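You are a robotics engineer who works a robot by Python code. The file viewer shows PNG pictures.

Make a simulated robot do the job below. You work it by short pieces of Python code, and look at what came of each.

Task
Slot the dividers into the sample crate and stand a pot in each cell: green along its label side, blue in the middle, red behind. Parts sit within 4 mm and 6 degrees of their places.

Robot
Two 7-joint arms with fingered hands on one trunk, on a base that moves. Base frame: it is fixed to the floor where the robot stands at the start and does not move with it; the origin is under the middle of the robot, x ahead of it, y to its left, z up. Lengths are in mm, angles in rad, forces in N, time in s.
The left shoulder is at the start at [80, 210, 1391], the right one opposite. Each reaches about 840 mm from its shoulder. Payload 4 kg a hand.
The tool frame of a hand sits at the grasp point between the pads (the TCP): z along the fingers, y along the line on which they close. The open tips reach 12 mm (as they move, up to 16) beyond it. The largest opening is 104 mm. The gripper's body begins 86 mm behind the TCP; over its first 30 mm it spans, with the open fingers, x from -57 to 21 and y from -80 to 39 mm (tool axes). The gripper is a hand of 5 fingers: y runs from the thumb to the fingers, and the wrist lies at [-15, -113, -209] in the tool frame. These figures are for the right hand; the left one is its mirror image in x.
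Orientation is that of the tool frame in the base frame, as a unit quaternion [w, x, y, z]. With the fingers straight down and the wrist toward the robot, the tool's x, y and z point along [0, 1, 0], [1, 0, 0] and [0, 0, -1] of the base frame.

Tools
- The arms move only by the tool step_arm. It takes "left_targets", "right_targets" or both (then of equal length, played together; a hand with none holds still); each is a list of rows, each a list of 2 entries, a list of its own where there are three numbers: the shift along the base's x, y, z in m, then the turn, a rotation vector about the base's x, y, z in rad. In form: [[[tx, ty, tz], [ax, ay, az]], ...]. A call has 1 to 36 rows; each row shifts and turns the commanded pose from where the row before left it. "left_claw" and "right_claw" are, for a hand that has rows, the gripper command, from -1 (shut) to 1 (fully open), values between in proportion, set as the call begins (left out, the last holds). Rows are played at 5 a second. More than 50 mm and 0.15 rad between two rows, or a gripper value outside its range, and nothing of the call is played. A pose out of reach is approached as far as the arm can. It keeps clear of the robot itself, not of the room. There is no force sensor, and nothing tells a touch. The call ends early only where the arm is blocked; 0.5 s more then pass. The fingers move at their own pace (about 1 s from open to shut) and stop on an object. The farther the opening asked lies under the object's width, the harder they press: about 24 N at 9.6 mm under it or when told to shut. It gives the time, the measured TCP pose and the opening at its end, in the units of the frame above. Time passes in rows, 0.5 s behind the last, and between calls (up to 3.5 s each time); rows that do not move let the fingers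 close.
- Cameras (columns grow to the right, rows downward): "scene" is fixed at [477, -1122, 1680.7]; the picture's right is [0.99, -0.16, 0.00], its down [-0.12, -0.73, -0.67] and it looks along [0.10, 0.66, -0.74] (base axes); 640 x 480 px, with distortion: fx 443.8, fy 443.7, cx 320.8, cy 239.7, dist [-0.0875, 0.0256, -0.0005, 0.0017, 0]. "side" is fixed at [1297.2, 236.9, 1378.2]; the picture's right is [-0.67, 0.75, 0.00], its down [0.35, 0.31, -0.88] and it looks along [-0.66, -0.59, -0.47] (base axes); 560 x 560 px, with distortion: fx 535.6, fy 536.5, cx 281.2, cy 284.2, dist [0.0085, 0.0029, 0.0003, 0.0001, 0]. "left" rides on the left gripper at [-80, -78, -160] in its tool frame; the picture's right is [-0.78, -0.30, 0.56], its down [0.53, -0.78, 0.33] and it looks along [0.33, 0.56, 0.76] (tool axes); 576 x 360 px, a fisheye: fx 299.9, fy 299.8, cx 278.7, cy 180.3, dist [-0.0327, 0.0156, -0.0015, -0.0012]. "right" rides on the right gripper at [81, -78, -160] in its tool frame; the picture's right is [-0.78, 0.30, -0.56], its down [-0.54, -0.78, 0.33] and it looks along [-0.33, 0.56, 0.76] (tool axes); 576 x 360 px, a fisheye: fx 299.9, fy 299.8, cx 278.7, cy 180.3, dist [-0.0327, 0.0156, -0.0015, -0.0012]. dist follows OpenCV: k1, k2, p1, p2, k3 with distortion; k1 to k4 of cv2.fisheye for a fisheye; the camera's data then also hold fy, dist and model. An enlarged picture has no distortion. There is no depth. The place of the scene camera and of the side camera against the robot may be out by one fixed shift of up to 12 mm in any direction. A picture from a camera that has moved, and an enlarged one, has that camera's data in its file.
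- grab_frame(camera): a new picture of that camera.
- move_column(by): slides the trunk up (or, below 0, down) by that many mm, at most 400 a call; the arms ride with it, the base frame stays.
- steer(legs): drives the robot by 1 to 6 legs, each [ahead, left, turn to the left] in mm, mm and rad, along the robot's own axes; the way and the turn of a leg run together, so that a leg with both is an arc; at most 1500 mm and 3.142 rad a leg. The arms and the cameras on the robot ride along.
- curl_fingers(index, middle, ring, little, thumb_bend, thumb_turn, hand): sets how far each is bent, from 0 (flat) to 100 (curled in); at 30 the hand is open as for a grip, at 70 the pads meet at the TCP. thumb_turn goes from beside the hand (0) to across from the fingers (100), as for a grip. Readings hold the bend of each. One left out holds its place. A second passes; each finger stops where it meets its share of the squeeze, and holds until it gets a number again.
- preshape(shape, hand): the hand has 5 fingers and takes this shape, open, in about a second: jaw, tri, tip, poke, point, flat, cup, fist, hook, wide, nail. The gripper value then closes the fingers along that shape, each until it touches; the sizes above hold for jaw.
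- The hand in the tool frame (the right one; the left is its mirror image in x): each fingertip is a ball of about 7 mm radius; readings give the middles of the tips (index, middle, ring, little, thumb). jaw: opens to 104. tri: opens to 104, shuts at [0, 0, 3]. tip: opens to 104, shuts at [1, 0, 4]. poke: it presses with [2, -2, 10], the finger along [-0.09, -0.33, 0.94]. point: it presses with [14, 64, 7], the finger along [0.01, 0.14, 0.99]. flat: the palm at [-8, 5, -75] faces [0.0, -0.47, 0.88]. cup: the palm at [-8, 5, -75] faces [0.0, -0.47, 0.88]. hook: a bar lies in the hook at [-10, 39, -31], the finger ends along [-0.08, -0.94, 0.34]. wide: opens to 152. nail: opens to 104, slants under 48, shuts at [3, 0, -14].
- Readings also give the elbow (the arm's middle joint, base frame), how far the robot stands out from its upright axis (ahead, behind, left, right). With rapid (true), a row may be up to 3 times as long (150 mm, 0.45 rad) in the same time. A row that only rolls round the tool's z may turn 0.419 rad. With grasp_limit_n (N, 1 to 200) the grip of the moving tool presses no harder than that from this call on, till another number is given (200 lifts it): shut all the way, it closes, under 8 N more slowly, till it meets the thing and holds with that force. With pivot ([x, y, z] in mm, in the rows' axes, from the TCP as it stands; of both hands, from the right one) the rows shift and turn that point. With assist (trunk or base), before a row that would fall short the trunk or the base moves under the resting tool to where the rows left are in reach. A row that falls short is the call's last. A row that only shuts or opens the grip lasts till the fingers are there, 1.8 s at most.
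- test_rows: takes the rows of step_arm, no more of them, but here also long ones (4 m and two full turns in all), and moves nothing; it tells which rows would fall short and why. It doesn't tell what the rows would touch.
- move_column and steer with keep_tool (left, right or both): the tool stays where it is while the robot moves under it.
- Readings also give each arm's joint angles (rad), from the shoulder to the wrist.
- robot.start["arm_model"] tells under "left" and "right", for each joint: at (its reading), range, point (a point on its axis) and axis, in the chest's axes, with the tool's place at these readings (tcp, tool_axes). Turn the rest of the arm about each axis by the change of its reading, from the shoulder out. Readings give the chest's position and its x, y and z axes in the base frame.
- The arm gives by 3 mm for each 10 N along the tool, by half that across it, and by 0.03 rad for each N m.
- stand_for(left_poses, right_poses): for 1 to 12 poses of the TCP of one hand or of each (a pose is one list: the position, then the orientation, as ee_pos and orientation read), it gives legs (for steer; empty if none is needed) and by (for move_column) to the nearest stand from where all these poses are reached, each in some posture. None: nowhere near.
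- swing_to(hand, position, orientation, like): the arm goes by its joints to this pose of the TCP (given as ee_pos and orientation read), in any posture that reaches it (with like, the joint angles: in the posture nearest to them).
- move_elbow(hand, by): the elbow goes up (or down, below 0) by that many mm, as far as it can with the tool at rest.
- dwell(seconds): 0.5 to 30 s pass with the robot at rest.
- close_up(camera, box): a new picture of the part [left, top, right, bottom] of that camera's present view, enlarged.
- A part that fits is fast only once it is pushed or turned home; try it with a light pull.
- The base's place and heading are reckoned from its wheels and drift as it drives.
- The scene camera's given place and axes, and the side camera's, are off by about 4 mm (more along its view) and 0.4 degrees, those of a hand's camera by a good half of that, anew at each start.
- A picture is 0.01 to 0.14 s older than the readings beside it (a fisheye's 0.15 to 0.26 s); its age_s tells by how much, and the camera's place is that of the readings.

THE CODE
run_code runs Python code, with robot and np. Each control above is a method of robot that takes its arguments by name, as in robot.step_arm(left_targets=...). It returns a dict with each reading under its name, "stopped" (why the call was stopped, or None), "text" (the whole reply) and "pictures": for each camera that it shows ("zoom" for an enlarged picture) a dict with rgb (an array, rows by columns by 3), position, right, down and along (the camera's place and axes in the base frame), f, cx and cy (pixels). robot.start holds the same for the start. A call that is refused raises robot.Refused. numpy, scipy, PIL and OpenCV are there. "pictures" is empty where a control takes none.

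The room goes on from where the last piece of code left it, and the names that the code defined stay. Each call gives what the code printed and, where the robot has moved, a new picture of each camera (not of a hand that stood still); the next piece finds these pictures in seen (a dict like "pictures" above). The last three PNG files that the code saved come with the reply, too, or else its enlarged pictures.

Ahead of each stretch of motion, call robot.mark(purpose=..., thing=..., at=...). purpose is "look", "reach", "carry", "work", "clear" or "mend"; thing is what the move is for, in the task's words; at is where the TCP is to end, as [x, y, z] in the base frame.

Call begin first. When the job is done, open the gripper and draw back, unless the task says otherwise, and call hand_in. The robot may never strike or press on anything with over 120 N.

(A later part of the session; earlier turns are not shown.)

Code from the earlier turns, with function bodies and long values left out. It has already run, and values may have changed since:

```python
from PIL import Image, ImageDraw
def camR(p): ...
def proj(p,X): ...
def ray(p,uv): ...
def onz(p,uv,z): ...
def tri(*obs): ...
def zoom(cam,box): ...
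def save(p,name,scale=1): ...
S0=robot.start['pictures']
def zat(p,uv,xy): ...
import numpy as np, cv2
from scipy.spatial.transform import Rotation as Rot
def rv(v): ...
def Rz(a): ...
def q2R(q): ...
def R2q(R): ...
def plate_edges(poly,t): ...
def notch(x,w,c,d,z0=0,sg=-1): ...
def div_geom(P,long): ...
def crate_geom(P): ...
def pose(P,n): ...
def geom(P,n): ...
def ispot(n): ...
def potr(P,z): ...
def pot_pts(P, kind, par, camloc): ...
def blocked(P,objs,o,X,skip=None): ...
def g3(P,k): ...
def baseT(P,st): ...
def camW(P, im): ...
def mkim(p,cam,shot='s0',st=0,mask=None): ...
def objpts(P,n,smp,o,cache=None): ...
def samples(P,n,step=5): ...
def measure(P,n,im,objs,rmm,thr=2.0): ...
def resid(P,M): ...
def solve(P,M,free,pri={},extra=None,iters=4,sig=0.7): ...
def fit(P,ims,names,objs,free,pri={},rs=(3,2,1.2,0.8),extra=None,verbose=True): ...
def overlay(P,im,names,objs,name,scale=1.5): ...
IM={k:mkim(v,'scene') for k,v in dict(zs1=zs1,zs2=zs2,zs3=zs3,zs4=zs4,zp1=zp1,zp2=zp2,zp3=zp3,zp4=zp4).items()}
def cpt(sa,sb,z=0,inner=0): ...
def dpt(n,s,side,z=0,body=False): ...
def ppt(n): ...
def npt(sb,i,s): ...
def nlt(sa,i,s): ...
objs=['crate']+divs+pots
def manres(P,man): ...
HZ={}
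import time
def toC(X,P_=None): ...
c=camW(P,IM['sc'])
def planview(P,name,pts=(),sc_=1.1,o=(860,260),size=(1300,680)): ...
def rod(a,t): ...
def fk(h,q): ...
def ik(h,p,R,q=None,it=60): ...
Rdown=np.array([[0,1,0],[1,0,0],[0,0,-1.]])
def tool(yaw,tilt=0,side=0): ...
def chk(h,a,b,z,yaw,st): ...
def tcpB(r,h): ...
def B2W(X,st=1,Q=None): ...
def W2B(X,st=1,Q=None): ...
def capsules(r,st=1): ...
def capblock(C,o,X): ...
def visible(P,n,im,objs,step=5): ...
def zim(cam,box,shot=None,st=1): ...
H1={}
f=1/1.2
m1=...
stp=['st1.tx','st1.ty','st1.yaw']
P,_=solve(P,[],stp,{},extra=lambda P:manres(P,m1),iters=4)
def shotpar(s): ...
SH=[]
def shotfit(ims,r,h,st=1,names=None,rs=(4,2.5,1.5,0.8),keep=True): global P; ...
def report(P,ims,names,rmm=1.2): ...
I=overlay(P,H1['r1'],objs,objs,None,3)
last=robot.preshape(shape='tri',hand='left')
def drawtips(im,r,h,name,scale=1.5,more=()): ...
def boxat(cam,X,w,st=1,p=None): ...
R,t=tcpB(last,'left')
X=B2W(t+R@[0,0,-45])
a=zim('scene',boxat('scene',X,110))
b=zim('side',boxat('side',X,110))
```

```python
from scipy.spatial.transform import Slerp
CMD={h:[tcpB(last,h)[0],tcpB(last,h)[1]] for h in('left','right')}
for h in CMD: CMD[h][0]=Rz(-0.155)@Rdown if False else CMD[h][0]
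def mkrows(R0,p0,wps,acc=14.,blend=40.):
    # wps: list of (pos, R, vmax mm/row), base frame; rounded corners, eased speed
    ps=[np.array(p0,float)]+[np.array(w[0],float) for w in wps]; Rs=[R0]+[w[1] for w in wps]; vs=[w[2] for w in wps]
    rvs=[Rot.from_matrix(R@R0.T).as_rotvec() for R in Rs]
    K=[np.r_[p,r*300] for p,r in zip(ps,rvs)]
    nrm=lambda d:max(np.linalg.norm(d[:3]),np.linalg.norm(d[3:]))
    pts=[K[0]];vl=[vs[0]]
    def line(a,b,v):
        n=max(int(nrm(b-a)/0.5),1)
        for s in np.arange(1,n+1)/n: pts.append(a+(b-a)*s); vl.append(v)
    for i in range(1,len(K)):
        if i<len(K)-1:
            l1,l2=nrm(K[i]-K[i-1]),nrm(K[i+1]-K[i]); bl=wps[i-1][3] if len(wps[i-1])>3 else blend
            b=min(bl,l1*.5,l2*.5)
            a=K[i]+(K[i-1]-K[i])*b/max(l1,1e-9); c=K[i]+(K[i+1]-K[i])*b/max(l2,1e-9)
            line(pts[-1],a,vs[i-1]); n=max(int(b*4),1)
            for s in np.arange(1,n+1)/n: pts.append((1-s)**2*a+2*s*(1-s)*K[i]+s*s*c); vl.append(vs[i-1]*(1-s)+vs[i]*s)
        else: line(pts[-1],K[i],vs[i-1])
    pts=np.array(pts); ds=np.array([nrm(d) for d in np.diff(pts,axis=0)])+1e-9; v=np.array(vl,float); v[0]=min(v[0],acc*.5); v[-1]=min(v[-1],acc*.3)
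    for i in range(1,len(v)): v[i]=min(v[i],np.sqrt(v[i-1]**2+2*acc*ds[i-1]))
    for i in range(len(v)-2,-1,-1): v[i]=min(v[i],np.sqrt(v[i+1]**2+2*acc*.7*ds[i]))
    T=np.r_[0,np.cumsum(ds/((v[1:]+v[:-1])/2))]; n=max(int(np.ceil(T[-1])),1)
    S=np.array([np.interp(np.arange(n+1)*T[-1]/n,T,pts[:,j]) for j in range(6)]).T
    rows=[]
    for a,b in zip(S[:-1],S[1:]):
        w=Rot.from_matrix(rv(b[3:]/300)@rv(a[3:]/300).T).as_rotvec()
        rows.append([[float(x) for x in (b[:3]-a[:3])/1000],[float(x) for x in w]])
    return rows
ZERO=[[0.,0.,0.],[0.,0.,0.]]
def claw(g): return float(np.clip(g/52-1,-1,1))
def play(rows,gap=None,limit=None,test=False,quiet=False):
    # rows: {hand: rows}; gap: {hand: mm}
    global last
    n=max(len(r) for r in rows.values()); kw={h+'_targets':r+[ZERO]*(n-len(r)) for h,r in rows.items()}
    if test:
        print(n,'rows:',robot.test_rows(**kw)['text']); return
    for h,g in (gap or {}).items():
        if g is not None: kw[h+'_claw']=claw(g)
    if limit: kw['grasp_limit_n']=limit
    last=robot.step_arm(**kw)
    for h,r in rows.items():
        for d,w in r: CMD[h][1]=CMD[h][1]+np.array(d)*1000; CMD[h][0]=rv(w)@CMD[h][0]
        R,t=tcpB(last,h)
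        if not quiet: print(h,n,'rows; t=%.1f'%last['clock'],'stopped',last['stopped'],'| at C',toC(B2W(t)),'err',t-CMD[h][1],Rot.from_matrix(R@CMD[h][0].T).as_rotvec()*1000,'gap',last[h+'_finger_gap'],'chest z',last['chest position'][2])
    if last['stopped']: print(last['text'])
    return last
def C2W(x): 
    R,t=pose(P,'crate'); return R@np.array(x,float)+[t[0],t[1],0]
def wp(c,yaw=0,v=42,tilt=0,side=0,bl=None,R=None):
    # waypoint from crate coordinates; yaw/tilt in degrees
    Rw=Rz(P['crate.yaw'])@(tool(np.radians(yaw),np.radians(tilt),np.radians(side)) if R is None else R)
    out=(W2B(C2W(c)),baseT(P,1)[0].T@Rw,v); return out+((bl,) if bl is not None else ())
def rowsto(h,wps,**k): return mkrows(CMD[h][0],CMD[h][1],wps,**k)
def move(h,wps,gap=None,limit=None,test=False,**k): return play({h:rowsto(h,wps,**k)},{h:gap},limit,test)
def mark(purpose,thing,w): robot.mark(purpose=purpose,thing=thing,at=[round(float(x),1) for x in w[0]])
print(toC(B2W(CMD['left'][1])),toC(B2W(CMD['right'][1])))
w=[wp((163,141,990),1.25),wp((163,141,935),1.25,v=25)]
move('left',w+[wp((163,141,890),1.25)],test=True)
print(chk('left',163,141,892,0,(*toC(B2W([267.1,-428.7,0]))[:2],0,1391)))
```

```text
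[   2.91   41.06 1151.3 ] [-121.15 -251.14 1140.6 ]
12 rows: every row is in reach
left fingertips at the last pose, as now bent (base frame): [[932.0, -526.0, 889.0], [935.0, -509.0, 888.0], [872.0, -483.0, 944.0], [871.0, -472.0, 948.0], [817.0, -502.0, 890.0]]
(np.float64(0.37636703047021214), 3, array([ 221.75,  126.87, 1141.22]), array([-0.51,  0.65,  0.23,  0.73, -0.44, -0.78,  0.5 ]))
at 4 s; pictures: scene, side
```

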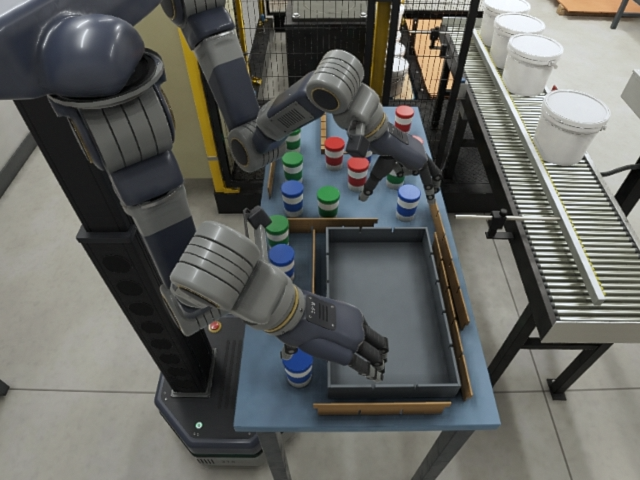

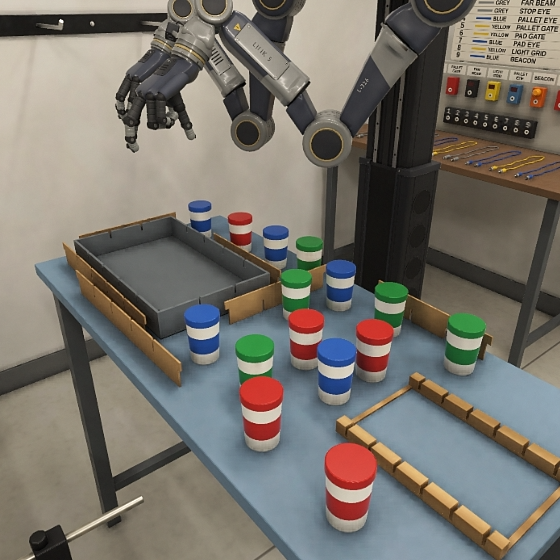

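```python
w=[wp((165,141,985),1.25),wp((165,141,928),1.25,v=25)]
mark('reach','long divider',w[-1])
move('left',w,gap=18)
for k in ('left_bend','left_fingertips','left_joint angles'): print(k,last[k])
R,t=tcpB(last,'left'); X=B2W(t+R@[0,0,-20])
a=zim('scene',boxat('scene',X,80)); b=zim('side',boxat('side',X,94))
pl=last['pictures']['left']
c=zim('left',boxat('left',B2W(t),110,p=pl),'l2')
drawtips(a,last,'left','a.png'); drawtips(b,last,'left','b.png'); drawtips(c,last,'left','c.png')
```

```text
left 11 rows; t=7.6 stopped None | at C [162.41 140.6  929.5 ] err [-2.62  0.    1.5 ] [-1.13  4.33 -4.92] gap 15.5 chest z 1391.3
left_bend [63.0, 63.0, 95.0, 96.0, 64.0, 100.0]
left_fingertips [[-8.6, 16.2, 4.1], [8.4, 16.3, 3.7], [24.7, -6.6, -56.6], [36.5, -7.2, -62.2], [-0.1, -17.2, 2.8]]
left_joint angles [-0.508, 0.628, 0.18, 0.895, -0.387, -0.925, 0.485]
Traceback (most recent call last):
  File "code23", line 8, in <module>
    pl=last['pictures']['left']
       ~~~~~~~~~~~~~~~~^^^^^^^^
KeyError: 'left'
at 8 s; pictures: scene, left, side, 059_zoom.png, 060_zoom.png
```

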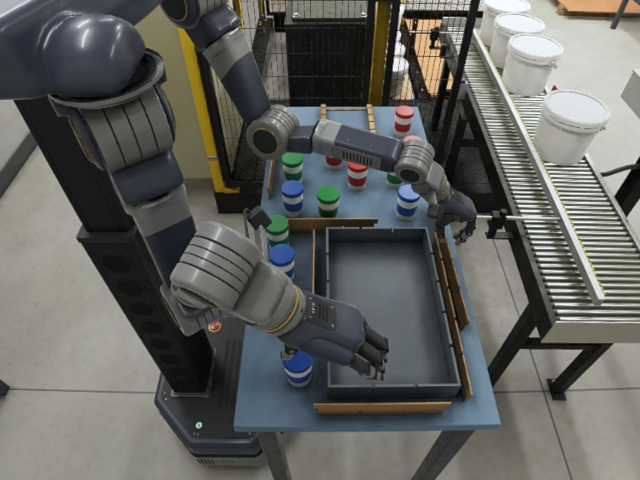

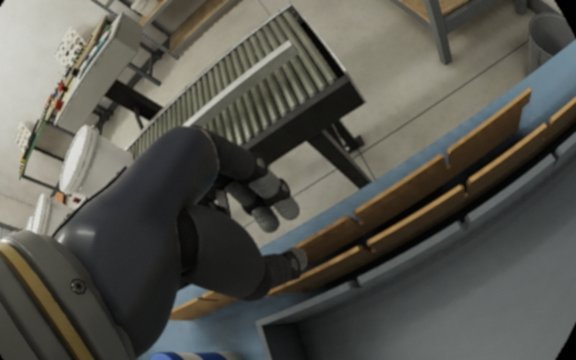

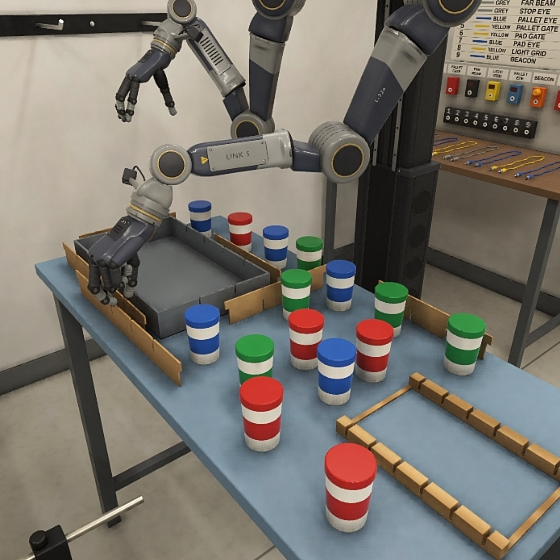

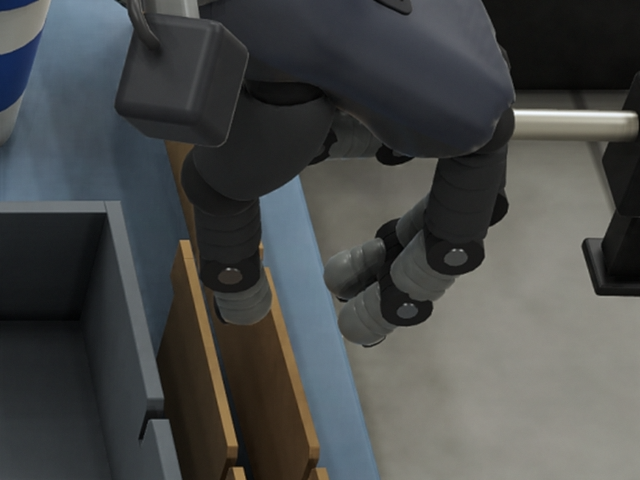

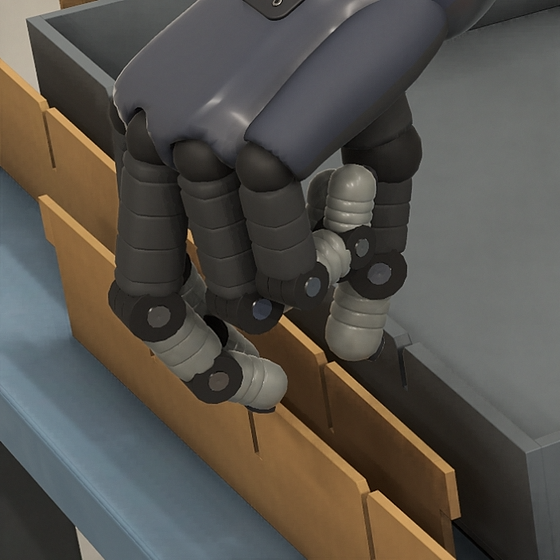

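```python
MNT={}
for h in ('left','right'):
    R,t=tcpB(robot.start,h); p=S0[h]; MNT[h]=(camR(p)@R,R.T@(p['position']-t))
def handcam(h,r=None):
    R,t=tcpB(r or last,h); Rc=MNT[h][0]@R.T; p={k:v for k,v in S0[h].items() if k!='rgb'}
    p.update(position=t+R@MNT[h][1],right=Rc[0],down=Rc[1],along=Rc[2]); return p
H2={}
for i,b in enumerate([[225,165,335,275],[330,130,480,280],[430,70,560,200],[235,270,345,360]]): H2['l%d'%i]=zim('left',b,'l2')
for k in 'xyz': P['l2.t'+k]=P['l1.t'+k]; P['l2.r'+k]=P['l1.r'+k]
shotfit(list(H2.values()),last,'left',rs=(3,2,1.2,0.7))
report(P,H2,objs)
drawtips(a,last,'left','a.png'); drawtips(b_ if False else zim('side',boxat('side',X,94)),last,'left','b.png')
I=overlay(P,H2['l0'],objs,objs,None); J=drawtips(H2['l0'],last,'left',None); Image.fromarray(np.where((J==[255,0,0]).all(2)[...,None]|(np.abs(J.astype(int)-cv2.resize(H2['l0']['p']['rgb'],None,fx=1.5,fy=1.5,interpolation=cv2.INTER_CUBIC)).sum(2)>10)[...,None],J,I)).save('c.png')
```

```text
pts 405 median px 0.29 in1px 0.89
l2 corr [ 1.37 -2.42 -1.31] [3.95 4.79 1.99] sd [0.25 0.41 0.16 1.7  1.3  0.51]
l0 L2 12 0.15
l1 crate 60 0.07; L1 83 0.13; L2 87 0.35
l2 crate 49 0.10; L1 64 0.14; L2 48 0.16
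l3 crate 41 0.15; L1 14 0.05
at 8 s; pictures: a.png, b.png, c.png
```

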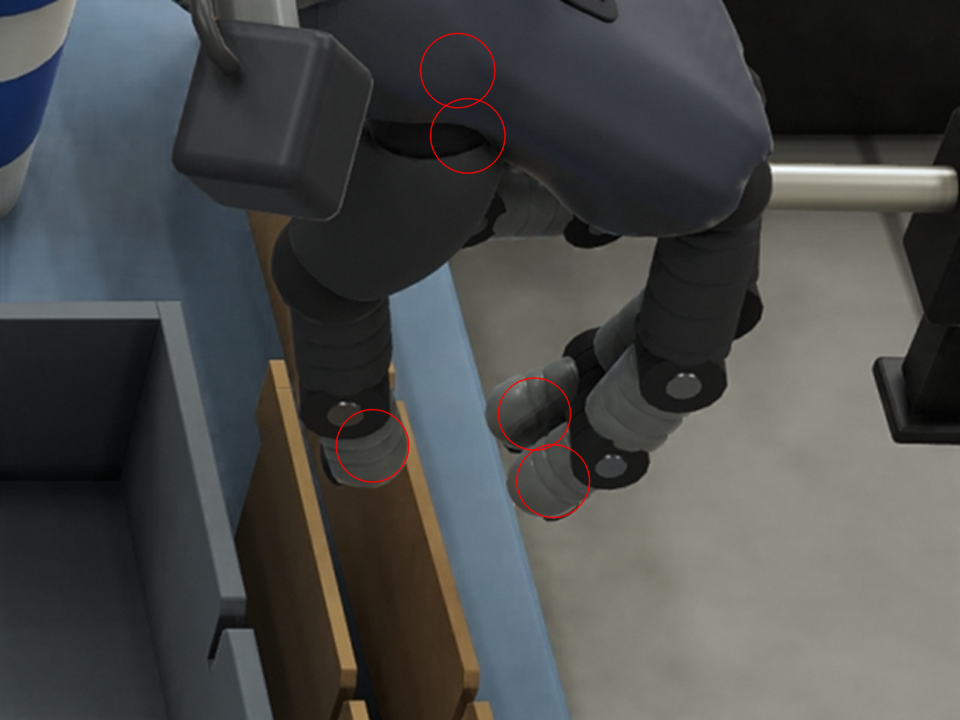

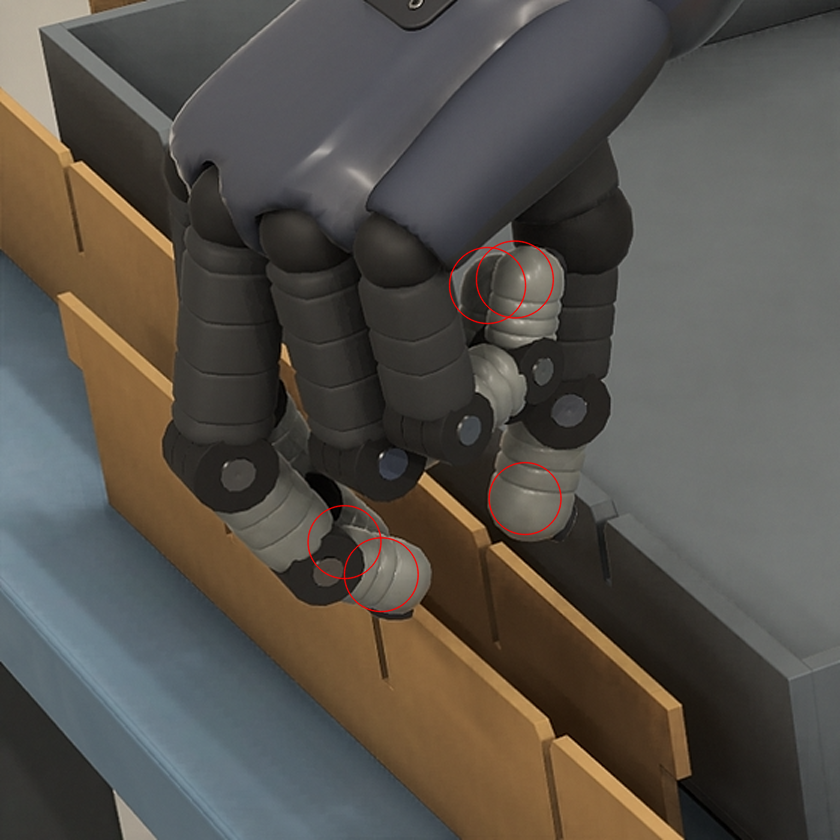

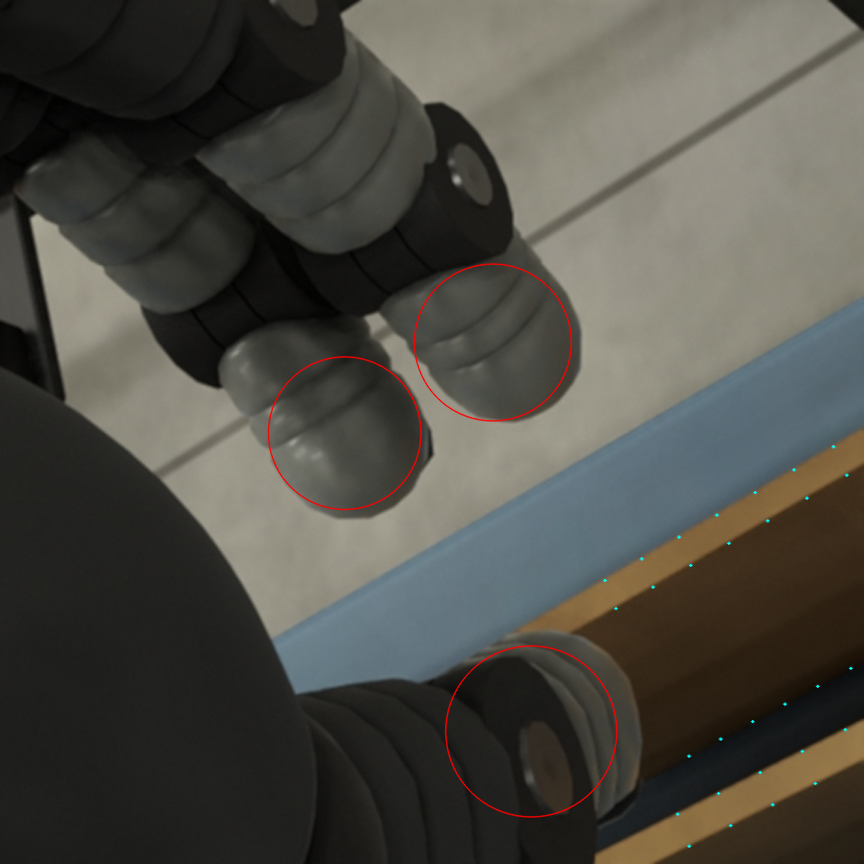

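```python
b=zim('side',boxat('side',X,94))
ca,cb,cc=camW(P,a),camW(P,b),camW(P,H2['l0'])
u=lambda x,y:((x+.5)/1.5-.5,(y+.5)/1.5-.5)
R,t=tcpB(last,'left')
def intool(X,h='left'):
    R,t=tcpB(last,h); return R.T@(W2B(X)-t)
for n,obs in dict(thumb=[(ca,u(366,444)),(cb,u(531,498)),(cc,u(545,727))],middle=[(ca,u(524,410)),(cb,u(393,574)),(cc,u(350,440))],index=[(ca,u(547,480)),(cc,u(500,341))],ipcap=[(ca,u(344,413)),(cc,u(547,767))],dipcap=[(ca,u(611,465)),(cc,u(470,173))],pipcap=[(ca,u(682,385)),(cc,u(293,3))]).items():
    Xw,e=tri(*obs); print(n,toC(Xw),'tool',intool(Xw),np.round(e,2))
for c_,Xw,px in ((ca,B2W(t),43.5),(cb,B2W(t),43),(ca,B2W(t),39)): print(px/1.5/c_['f']*((Xw-c_['position'])@c_['along']))
print(last['left_fingertips']); print('cmd',toC(B2W(CMD['left'][1])))
# hand pose from its camera with the nominal mount
for s in SH:
    Rt=s['R'].T@MNT[s['h']][0]; tt=s['o']-Rt@MNT[s['h']][1]
    Rr,tr=s['tcp']; Rb,_=baseT(P,s['st']); trw=B2W(tr,s['st']) 
    print(s['s'],'cam-derived tcp - reading',toC(tt)-toC(trw),'rot',pose(P,'crate')[0].T@Rot.from_matrix(Rt@(Rb@Rr).T).as_rotvec()*1000)
```

```text
thumb [144.35 139.89 926.53] tool [ -0.4  -18.06   3.04] [0.72 0.56 1.11]
middle [176.97 149.7  925.61] tool [ 8.85 14.73  3.82] [0.53 0.62 0.99]
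index [176.79 130.26 927.97] tool [-10.59  14.21   1.49] [0.17 0.17]
ipcap [133.65 128.07 949.73] tool [-12.09 -29.05 -20.09] [0.62 0.62]
dipcap [183.39 120.76 943.03] tool [-20.22  20.58 -13.58] [0.15 0.15]
pipcap [190.69 120.   965.77] tool [-21.14  27.78 -36.35] [0.23 0.23]
8.385171026864926
8.270984486556005
7.517739541327174
[[-8.6, 16.2, 4.1], [8.4, 16.3, 3.7], [24.7, -6.6, -56.6], [36.5, -7.2, -62.2], [-0.1, -17.2, 2.8]]
cmd [165. 141. 928.]
l0 cam-derived tcp - reading [ 2.77  0.9  -3.27] rot [1.17 1.   0.81]
r0 cam-derived tcp - reading [ 3.32 -0.92 -1.21] rot [-3.22  1.07  4.05]
l1 cam-derived tcp - reading [ 2.14  1.41 -2.84] rot [0.41 1.88 4.81]
r1 cam-derived tcp - reading [ 0.95 -1.11 -2.24] rot [1.6  1.43 3.81]
l2 cam-derived tcp - reading [ 2.49  0.5  -0.81] rot [3.25 8.34 2.78]
at 8 s; pictures: 067_zoom.png
```

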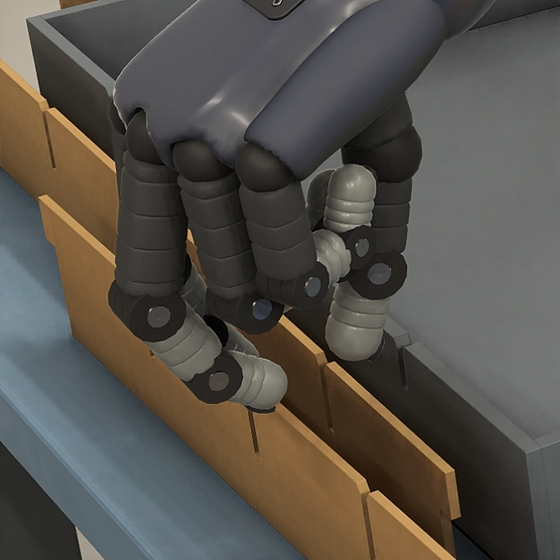

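```python
w=[wp((168.3,142.4,908.5),1.25,v=12)]
mark('reach','long divider',w[-1])
play({'left':[ZERO]+rowsto('left',w)},{'left':9})
print(last['left_fingertips'])
def tipviews(h,shot,dz=0,ws=54,wd=64):
    R,t=tcpB(last,h); X=B2W(t)+[0,0,dz]
    a=zim('scene',boxat('scene',X,ws)); b=zim('side',boxat('side',X,wd)); c=zim(h,boxat(h,X,110,p=handcam(h)),shot)
    return a,b,c
a,b,c=tipviews('left','l3')
drawtips(a,last,'left','a.png'); drawtips(b,last,'left','b.png'); drawtips(c,last,'left','c.png')
```

```text
left 3 rows; t=9.3 stopped None | at C [165.68 143.03 912.2 ] err [-2.49  1.02  3.7 ] [ 1.69  4.14 -3.42] gap 9.0 chest z 1391.3
[[-9.1, 11.1, 4.2], [9.2, 12.1, 2.4], [24.7, -6.6, -56.6], [36.5, -7.2, -62.2], [-0.4, -12.1, 2.9]]
at 9 s; pictures: scene, left, side, a.png, b.png, c.png
```

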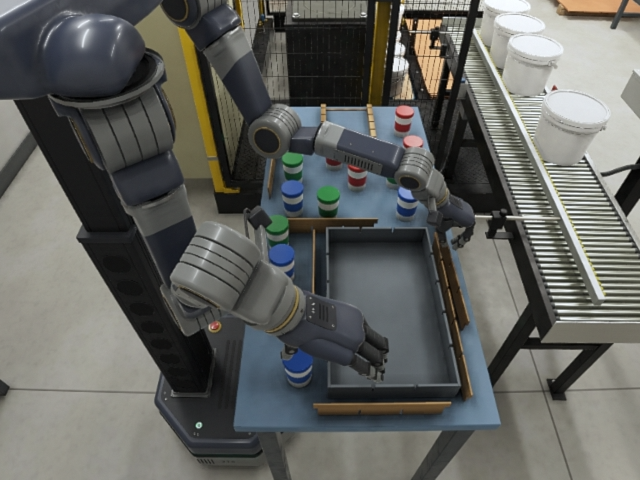

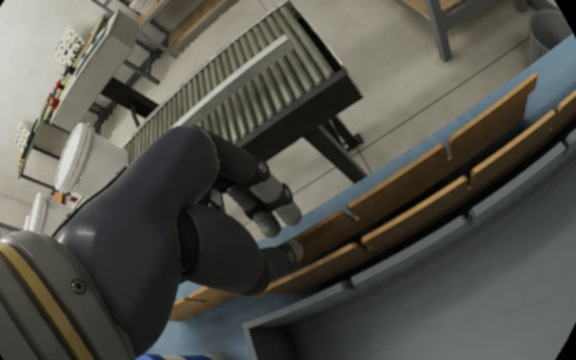

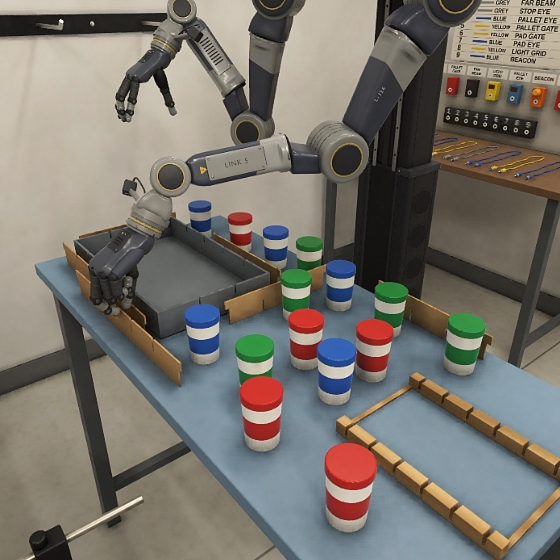

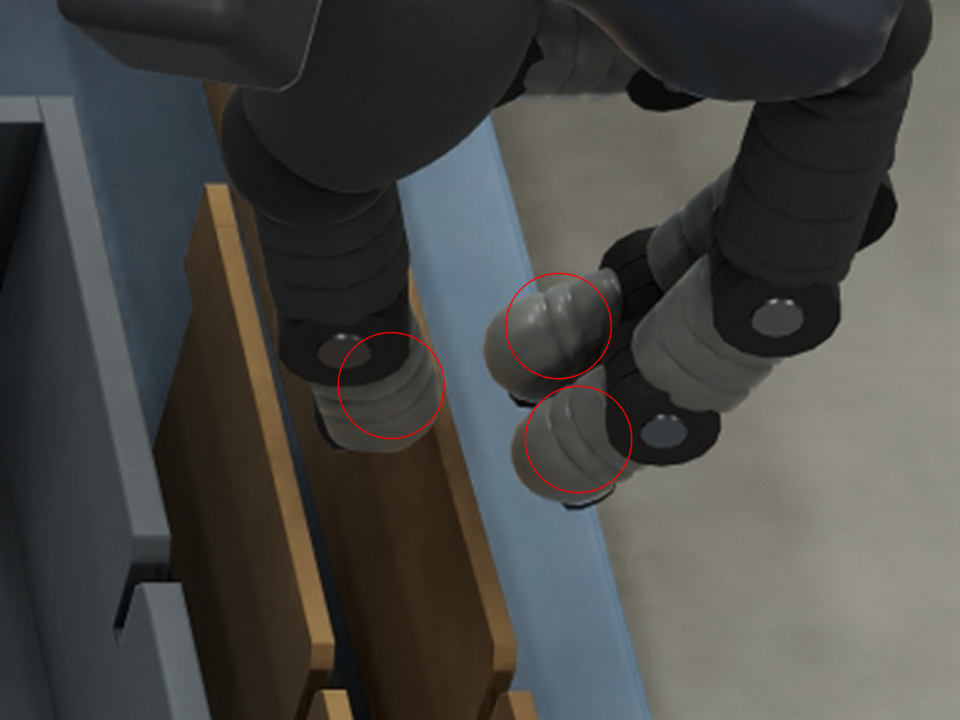

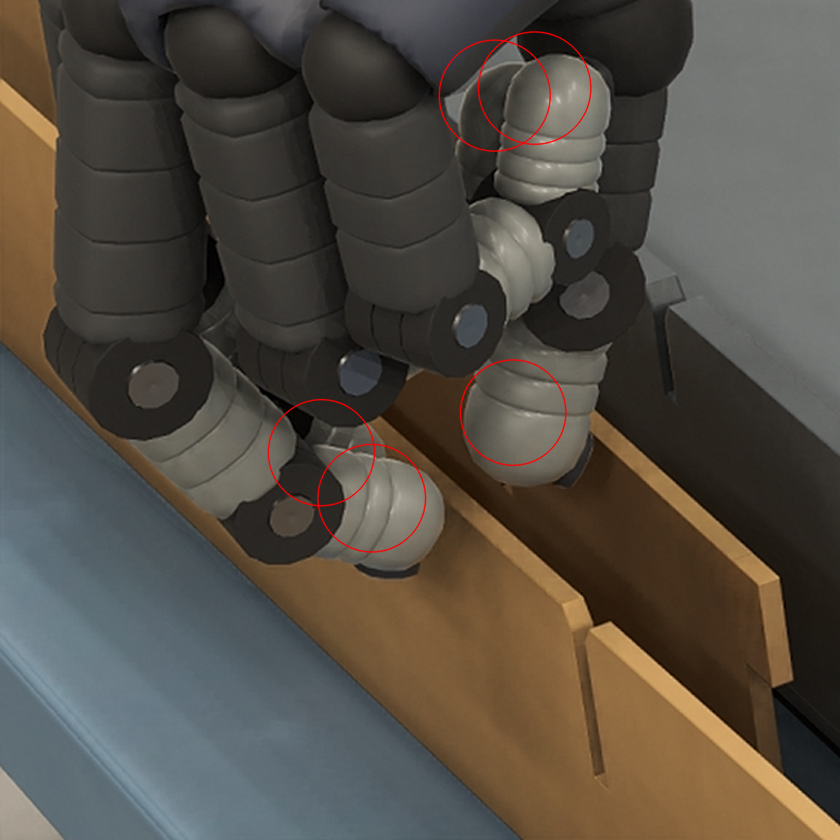

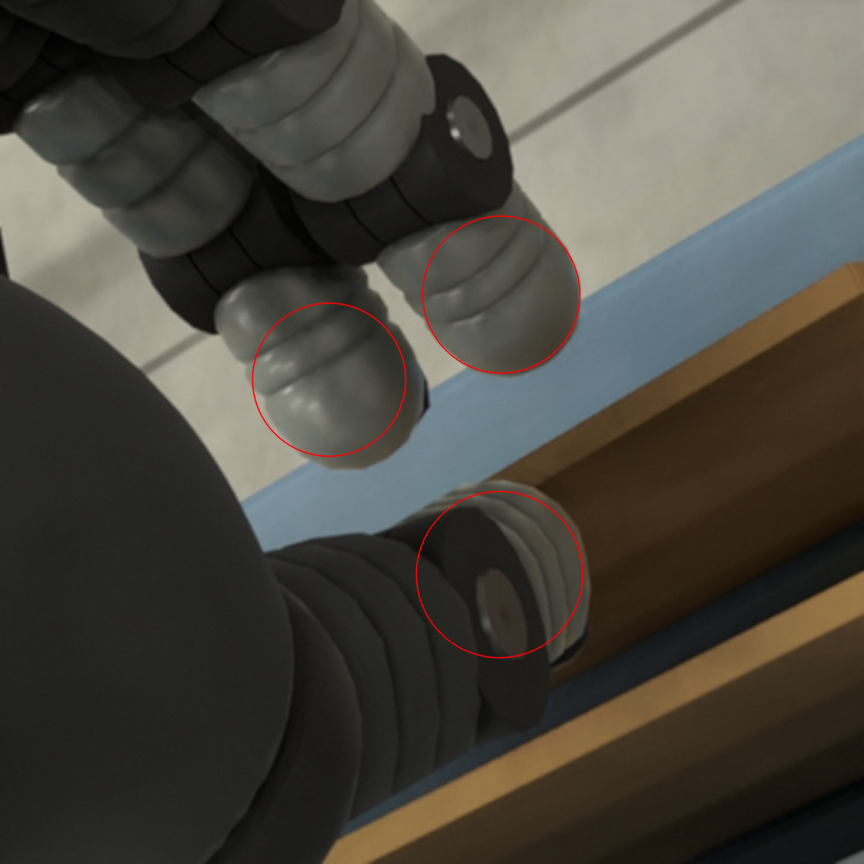

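```python
ca,cb=camW(P,a),camW(P,b)
def incmd(X,h): return CMD[h][0].T@(W2B(X)-CMD[h][1])
for n,obs in dict(thumb=[(ca,u(381,390)),(cb,u(526.5,424.5))],middle=[(ca,u(540,343)),(cb,u(387,515))]).items():
    Xw,e=tri(*obs); print(n,toC(Xw),'in cmd tool',incmd(Xw,'left'),np.round(e,2))
report(P,dict(a=a,b=b),['crate','L1','L2'])
```

```text
thumb [152.59 143.29 907.45] in cmd tool [  1.23 -15.69   1.05] [0.27 0.27]
middle [175.9  152.31 906.43] in cmd tool [9.74 7.81 2.07] [0.01 0.01]
a crate 47 0.14; L1 30 0.05; L2 20 0.06
b crate 20 0.08; L1 34 0.06; L2 60 0.11
at 9 s; pictures: none, as the robot has not moved
```

```python
def cur(h): return toC(B2W(CMD[h][1]))
c0=cur('left')
w=[wp(c0+[1.2,-1.5,-7],1.25,v=6,bl=2),wp(c0+[4.3,-1.5,-12.5],1.25,v=6)]
mark('reach','long divider',w[-1])
move('left',w)
play({'left':[ZERO]*2},{'left':0})
print(last['left_fingertips'],last['left_bend'])
a,b,c=tipviews('left','l4',ws=70,wd=90)
overlay(P,a,objs,objs,'a.png'); overlay(P,b,objs,objs,'b.png')
```

```text
left 3 rows; t=10.2 stopped None | at C [170.54 141.05 898.3 ] err [-2.02  0.46  2.3 ] [ 0.37  5.65 -4.92] gap 9.0 chest z 1391.3
left 2 rows; t=11.4 stopped None | at C [170.39 141.33 898.1 ] err [-2.12  0.76  2.1 ] [ 0.37  5.65 -4.92] gap 0.1 chest z 1391.3
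[[-10.6, 5.4, 3.9], [8.7, 6.1, 2.1], [24.8, -7.5, -57.8], [35.9, -7.7, -64.0], [-0.4, -5.9, 1.8]] [70.0, 70.0, 97.0, 98.0, 70.0, 100.0]
at 11 s; pictures: scene, left, side, a.png, b.png
```

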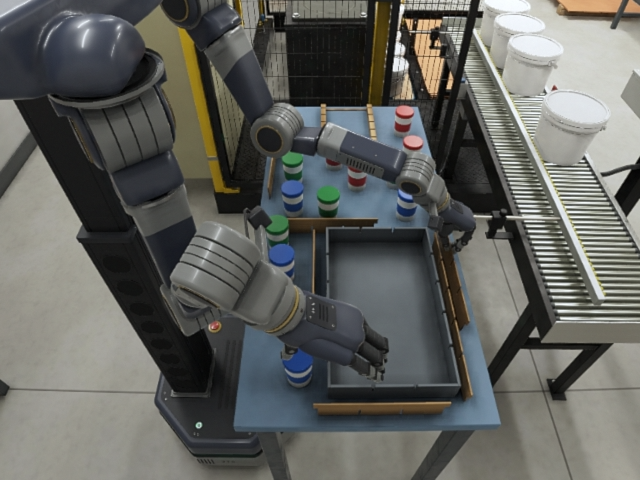

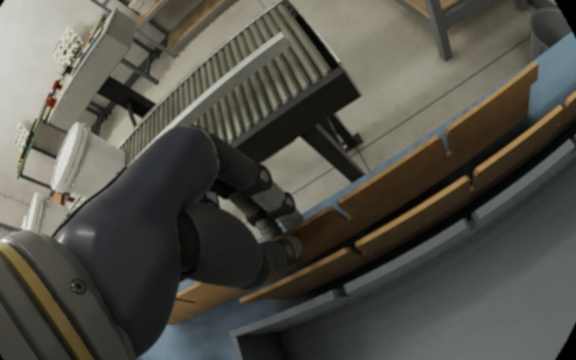

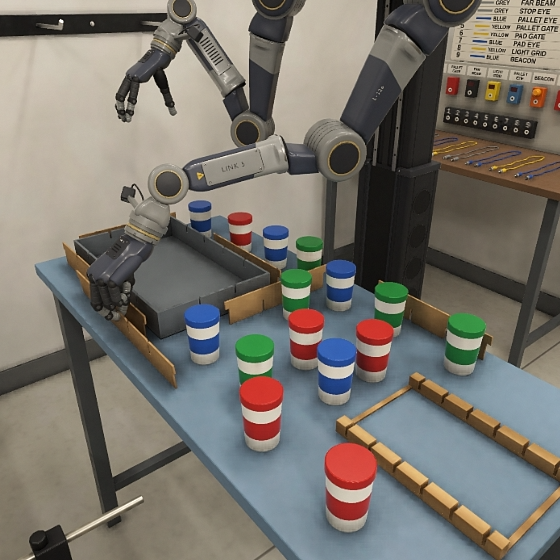

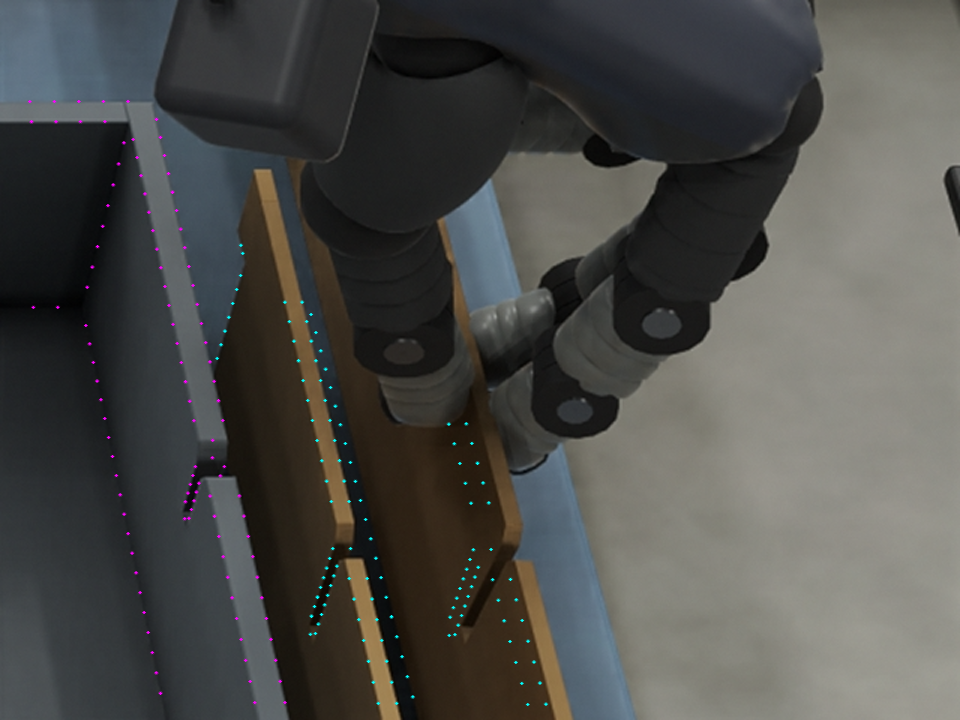

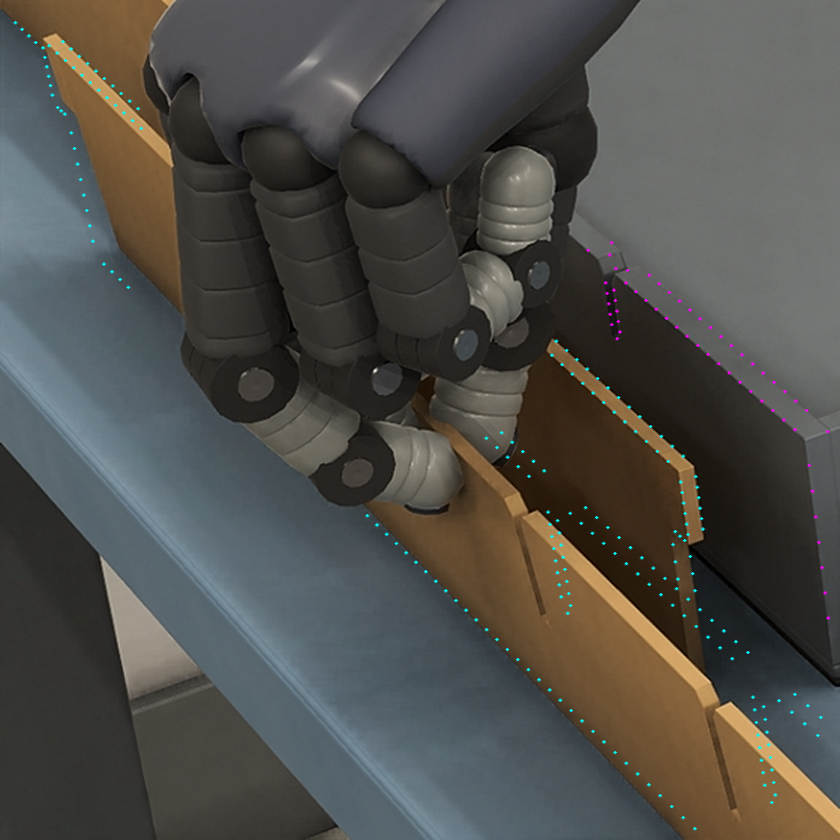

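```python
def setpose(n,R,t,Q=None):
    Q=P if Q is None else Q
    if ispot(n):
        z=R[:,2]; Q[n+'.rx'],Q[n+'.ry']=-z[1],z[0]; Q[n+'.z']=t[2]-Q['zt']-Q['pH']
    else:
        y,p_,r_=Rot.from_matrix(R).as_euler('ZYX'); Q[n+'.yaw'],Q[n+'.pit'],Q[n+'.rol']=y,p_,r_; Q[n+'.z']=t[2]-Q['zt']-Q['dH']
    Q[n+'.x'],Q[n+'.y']=t[:2]
def dviews(n,hands=(),shot=None):
    R,t=pose(P,n); L=P[n[0]+'len']/2; ims=[]
    ss=(-.78,0,.78) if n[0]=='L' else (-.62,.62)
    for s in ss:
        X=t+R@[s*L,0,-22]
        ims.append(zim('scene',boxat('scene',X,100))); ims.append(zim('side',boxat('side',X,94)))
    return ims
def score(Q,n,ims,rmm=0.5):
    s=0
    for im in ims:
        m=measure(Q,n,im,objs,rmm,thr=3)
        if m is not None: r=resid(Q,[m])/m['w']; s+=float(np.exp(-(r/0.8)**2).sum())
    return s
def dfit(n,ims,starts=None,rs=(4,2.5,1.4,0.7)):
    global P
    fr=[n+'.'+k for k in('x','y','z','yaw','pit','rol')]; best=None
    for st in (starts or [{}]):
        Q=dict(P)
        for k,v in st.items(): Q[n+'.'+k]=Q.get(n+'.'+k,0)+v
        Q,sd_,M=fit(Q,ims,[n],objs,fr,rs=rs,verbose=False); s=score(Q,n,ims); r=resid(Q,M)
        if best is None or s>best[0]: best=(s,Q,sd_,len(r),np.median(np.abs(r)))
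    P=best[1]; print(n,'score %.0f of %d, median %.2f px'%(best[0],best[3],best[4]),'sd',np.array([best[2][k] for k in fr])*[1,1,1,1e3,1e3,1e3]); dshow(n)
def dshow(n):
    R,t=pose(P,n); L=P[n[0]+'body']/2
    print('  centre',toC(t),'yaw,pit,rol deg',np.degrees([P[n+'.yaw']-P['crate.yaw'],P.get(n+'.pit',0),P.get(n+'.rol',0)]))
    print('  bottom corners',toC(t+R@[-L,0,-50]),toC(t+R@[L,0,-50]),'ear bottoms',toC(t+R@[-L-3,0,-16]),toC(t+R@[L+3,0,-16]))
def sheet(ims,names,name,scale=0.75):
    T=[cv2.resize(overlay(P,im,names,objs,None,1.5),None,fx=scale/1.5,fy=scale/1.5,interpolation=cv2.INTER_AREA) for im in ims]
    H=max(t.shape[0] for t in T); W=max(t.shape[1] for t in T); nc=min(3,len(T)) if len(T)!=4 else 2; nr=-(-len(T)//nc)
    I=np.zeros((H*nr,W*nc,3),np.uint8)
    for i,t in enumerate(T): I[i//nc*H:i//nc*H+t.shape[0],i%nc*W:i%nc*W+t.shape[1]]=t
    Image.fromarray(I).save(name)
L2home=pose(P,'L2')
ims=dviews('L2')
P['L2.x']+=6*.987; P['L2.y']-=6*.163; P['L2.yaw']-=np.radians(1.6); P['L2.rol']=np.radians(8)
t0=time.time(); dfit('L2',ims); print(time.time()-t0)
sheet(ims,['L2'],'a.png')
```

```text
L2 score 372 of 471, median 0.18 px sd [0.06 0.12 0.08 0.27 0.7  1.22]
  centre [168.71 140.84 899.82] yaw,pit,rol deg [89.65  0.28  5.85]
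  bottom corners [162.42 -52.97 851.02] [164.79 334.23 849.15] ear bottoms [165.87 -55.83 884.86] [168.27 337.37 882.96]
1.819974422454834
at 11 s; pictures: a.png
```

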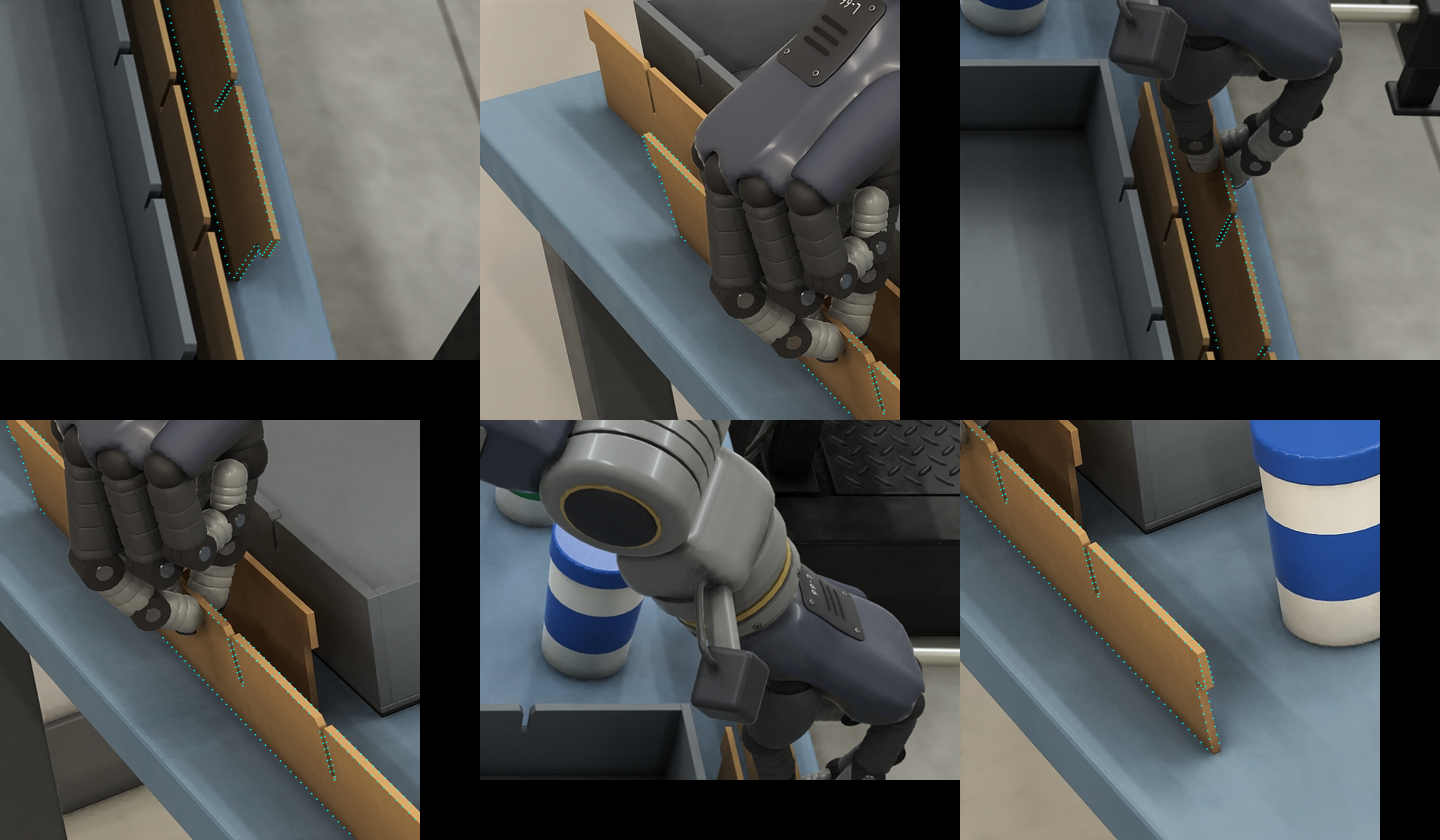

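```python
HELD={}
def hold(h,n):
    R,t=pose(P,n); Rb=baseT(P,1)[0]; Rh,th=CMD[h]
    HELD[h]=(n,Rh.T@Rb.T@R,Rh.T@(W2B(t)-th)); print('in hand',HELD[h][2])
def predict(h):
    n,Ro,to=HELD[h]; Rh,th=CMD[h]; setpose(n,baseT(P,1)[0]@Rh@Ro,B2W(th+Rh@to))
def owp(h,c,yaw=0,pit=0,rol=0,v=42,bl=None):
    # waypoint that puts the held thing's top centre at crate coordinates c (angles in degrees)
    n,Ro,to=HELD[h]; Rw=Rz(P['crate.yaw']+np.radians(yaw))@rv([0,np.radians(pit),0])@rv([np.radians(rol),0,0])
    Rh=baseT(P,1)[0].T@Rw@Ro.T; out=(W2B(C2W(c))-Rh@to,Rh,v); return out+((bl,) if bl is not None else ())
hold('left','L2')
pa,pb=P['pa'],P['pb']
w=[owp('left',(171,141,925),89.65,0.28,5.85,v=15,bl=15),owp('left',(171,115,1003),90,0,3,v=35,bl=30),owp('left',(pa/2,0,995),90,v=35,bl=25),owp('left',(pa/2,0,963),90,v=15)]
mark('carry','long divider',w[-1])
move('left',w)
predict('left'); ims=dviews('L2')
dfit('L2',ims,starts=[{},{'rol':-0.1},{'rol':0.1},{'rol':-0.05,'x':2}],rs=(6,4,2.5,1.4,0.7)); sheet(ims,['L2'],'a.png')
```

```text
in hand [ 0.02 -3.9  -3.82]
left 12 rows; t=14.2 stopped None | at C [ 39.55   0.87 961.8 ] err [-3.46  1.3   2.21] [ 0.52  4.51 -1.48] gap 0.4 chest z 1391.3
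L2 score 419 of 472, median 0.19 px sd [0.14 0.29 0.1  0.65 0.72 1.3 ]
  centre [ 38.39   2.1  963.47] yaw,pit,rol deg [88.93 -2.23 -0.09]
  bottom corners [  34.91 -189.38  905.96] [ 42.1  197.47 921.05] ear bottoms [  34.77 -193.7   939.82] [ 42.08 199.14 955.14]
at 14 s; pictures: scene, left, side, a.png
```

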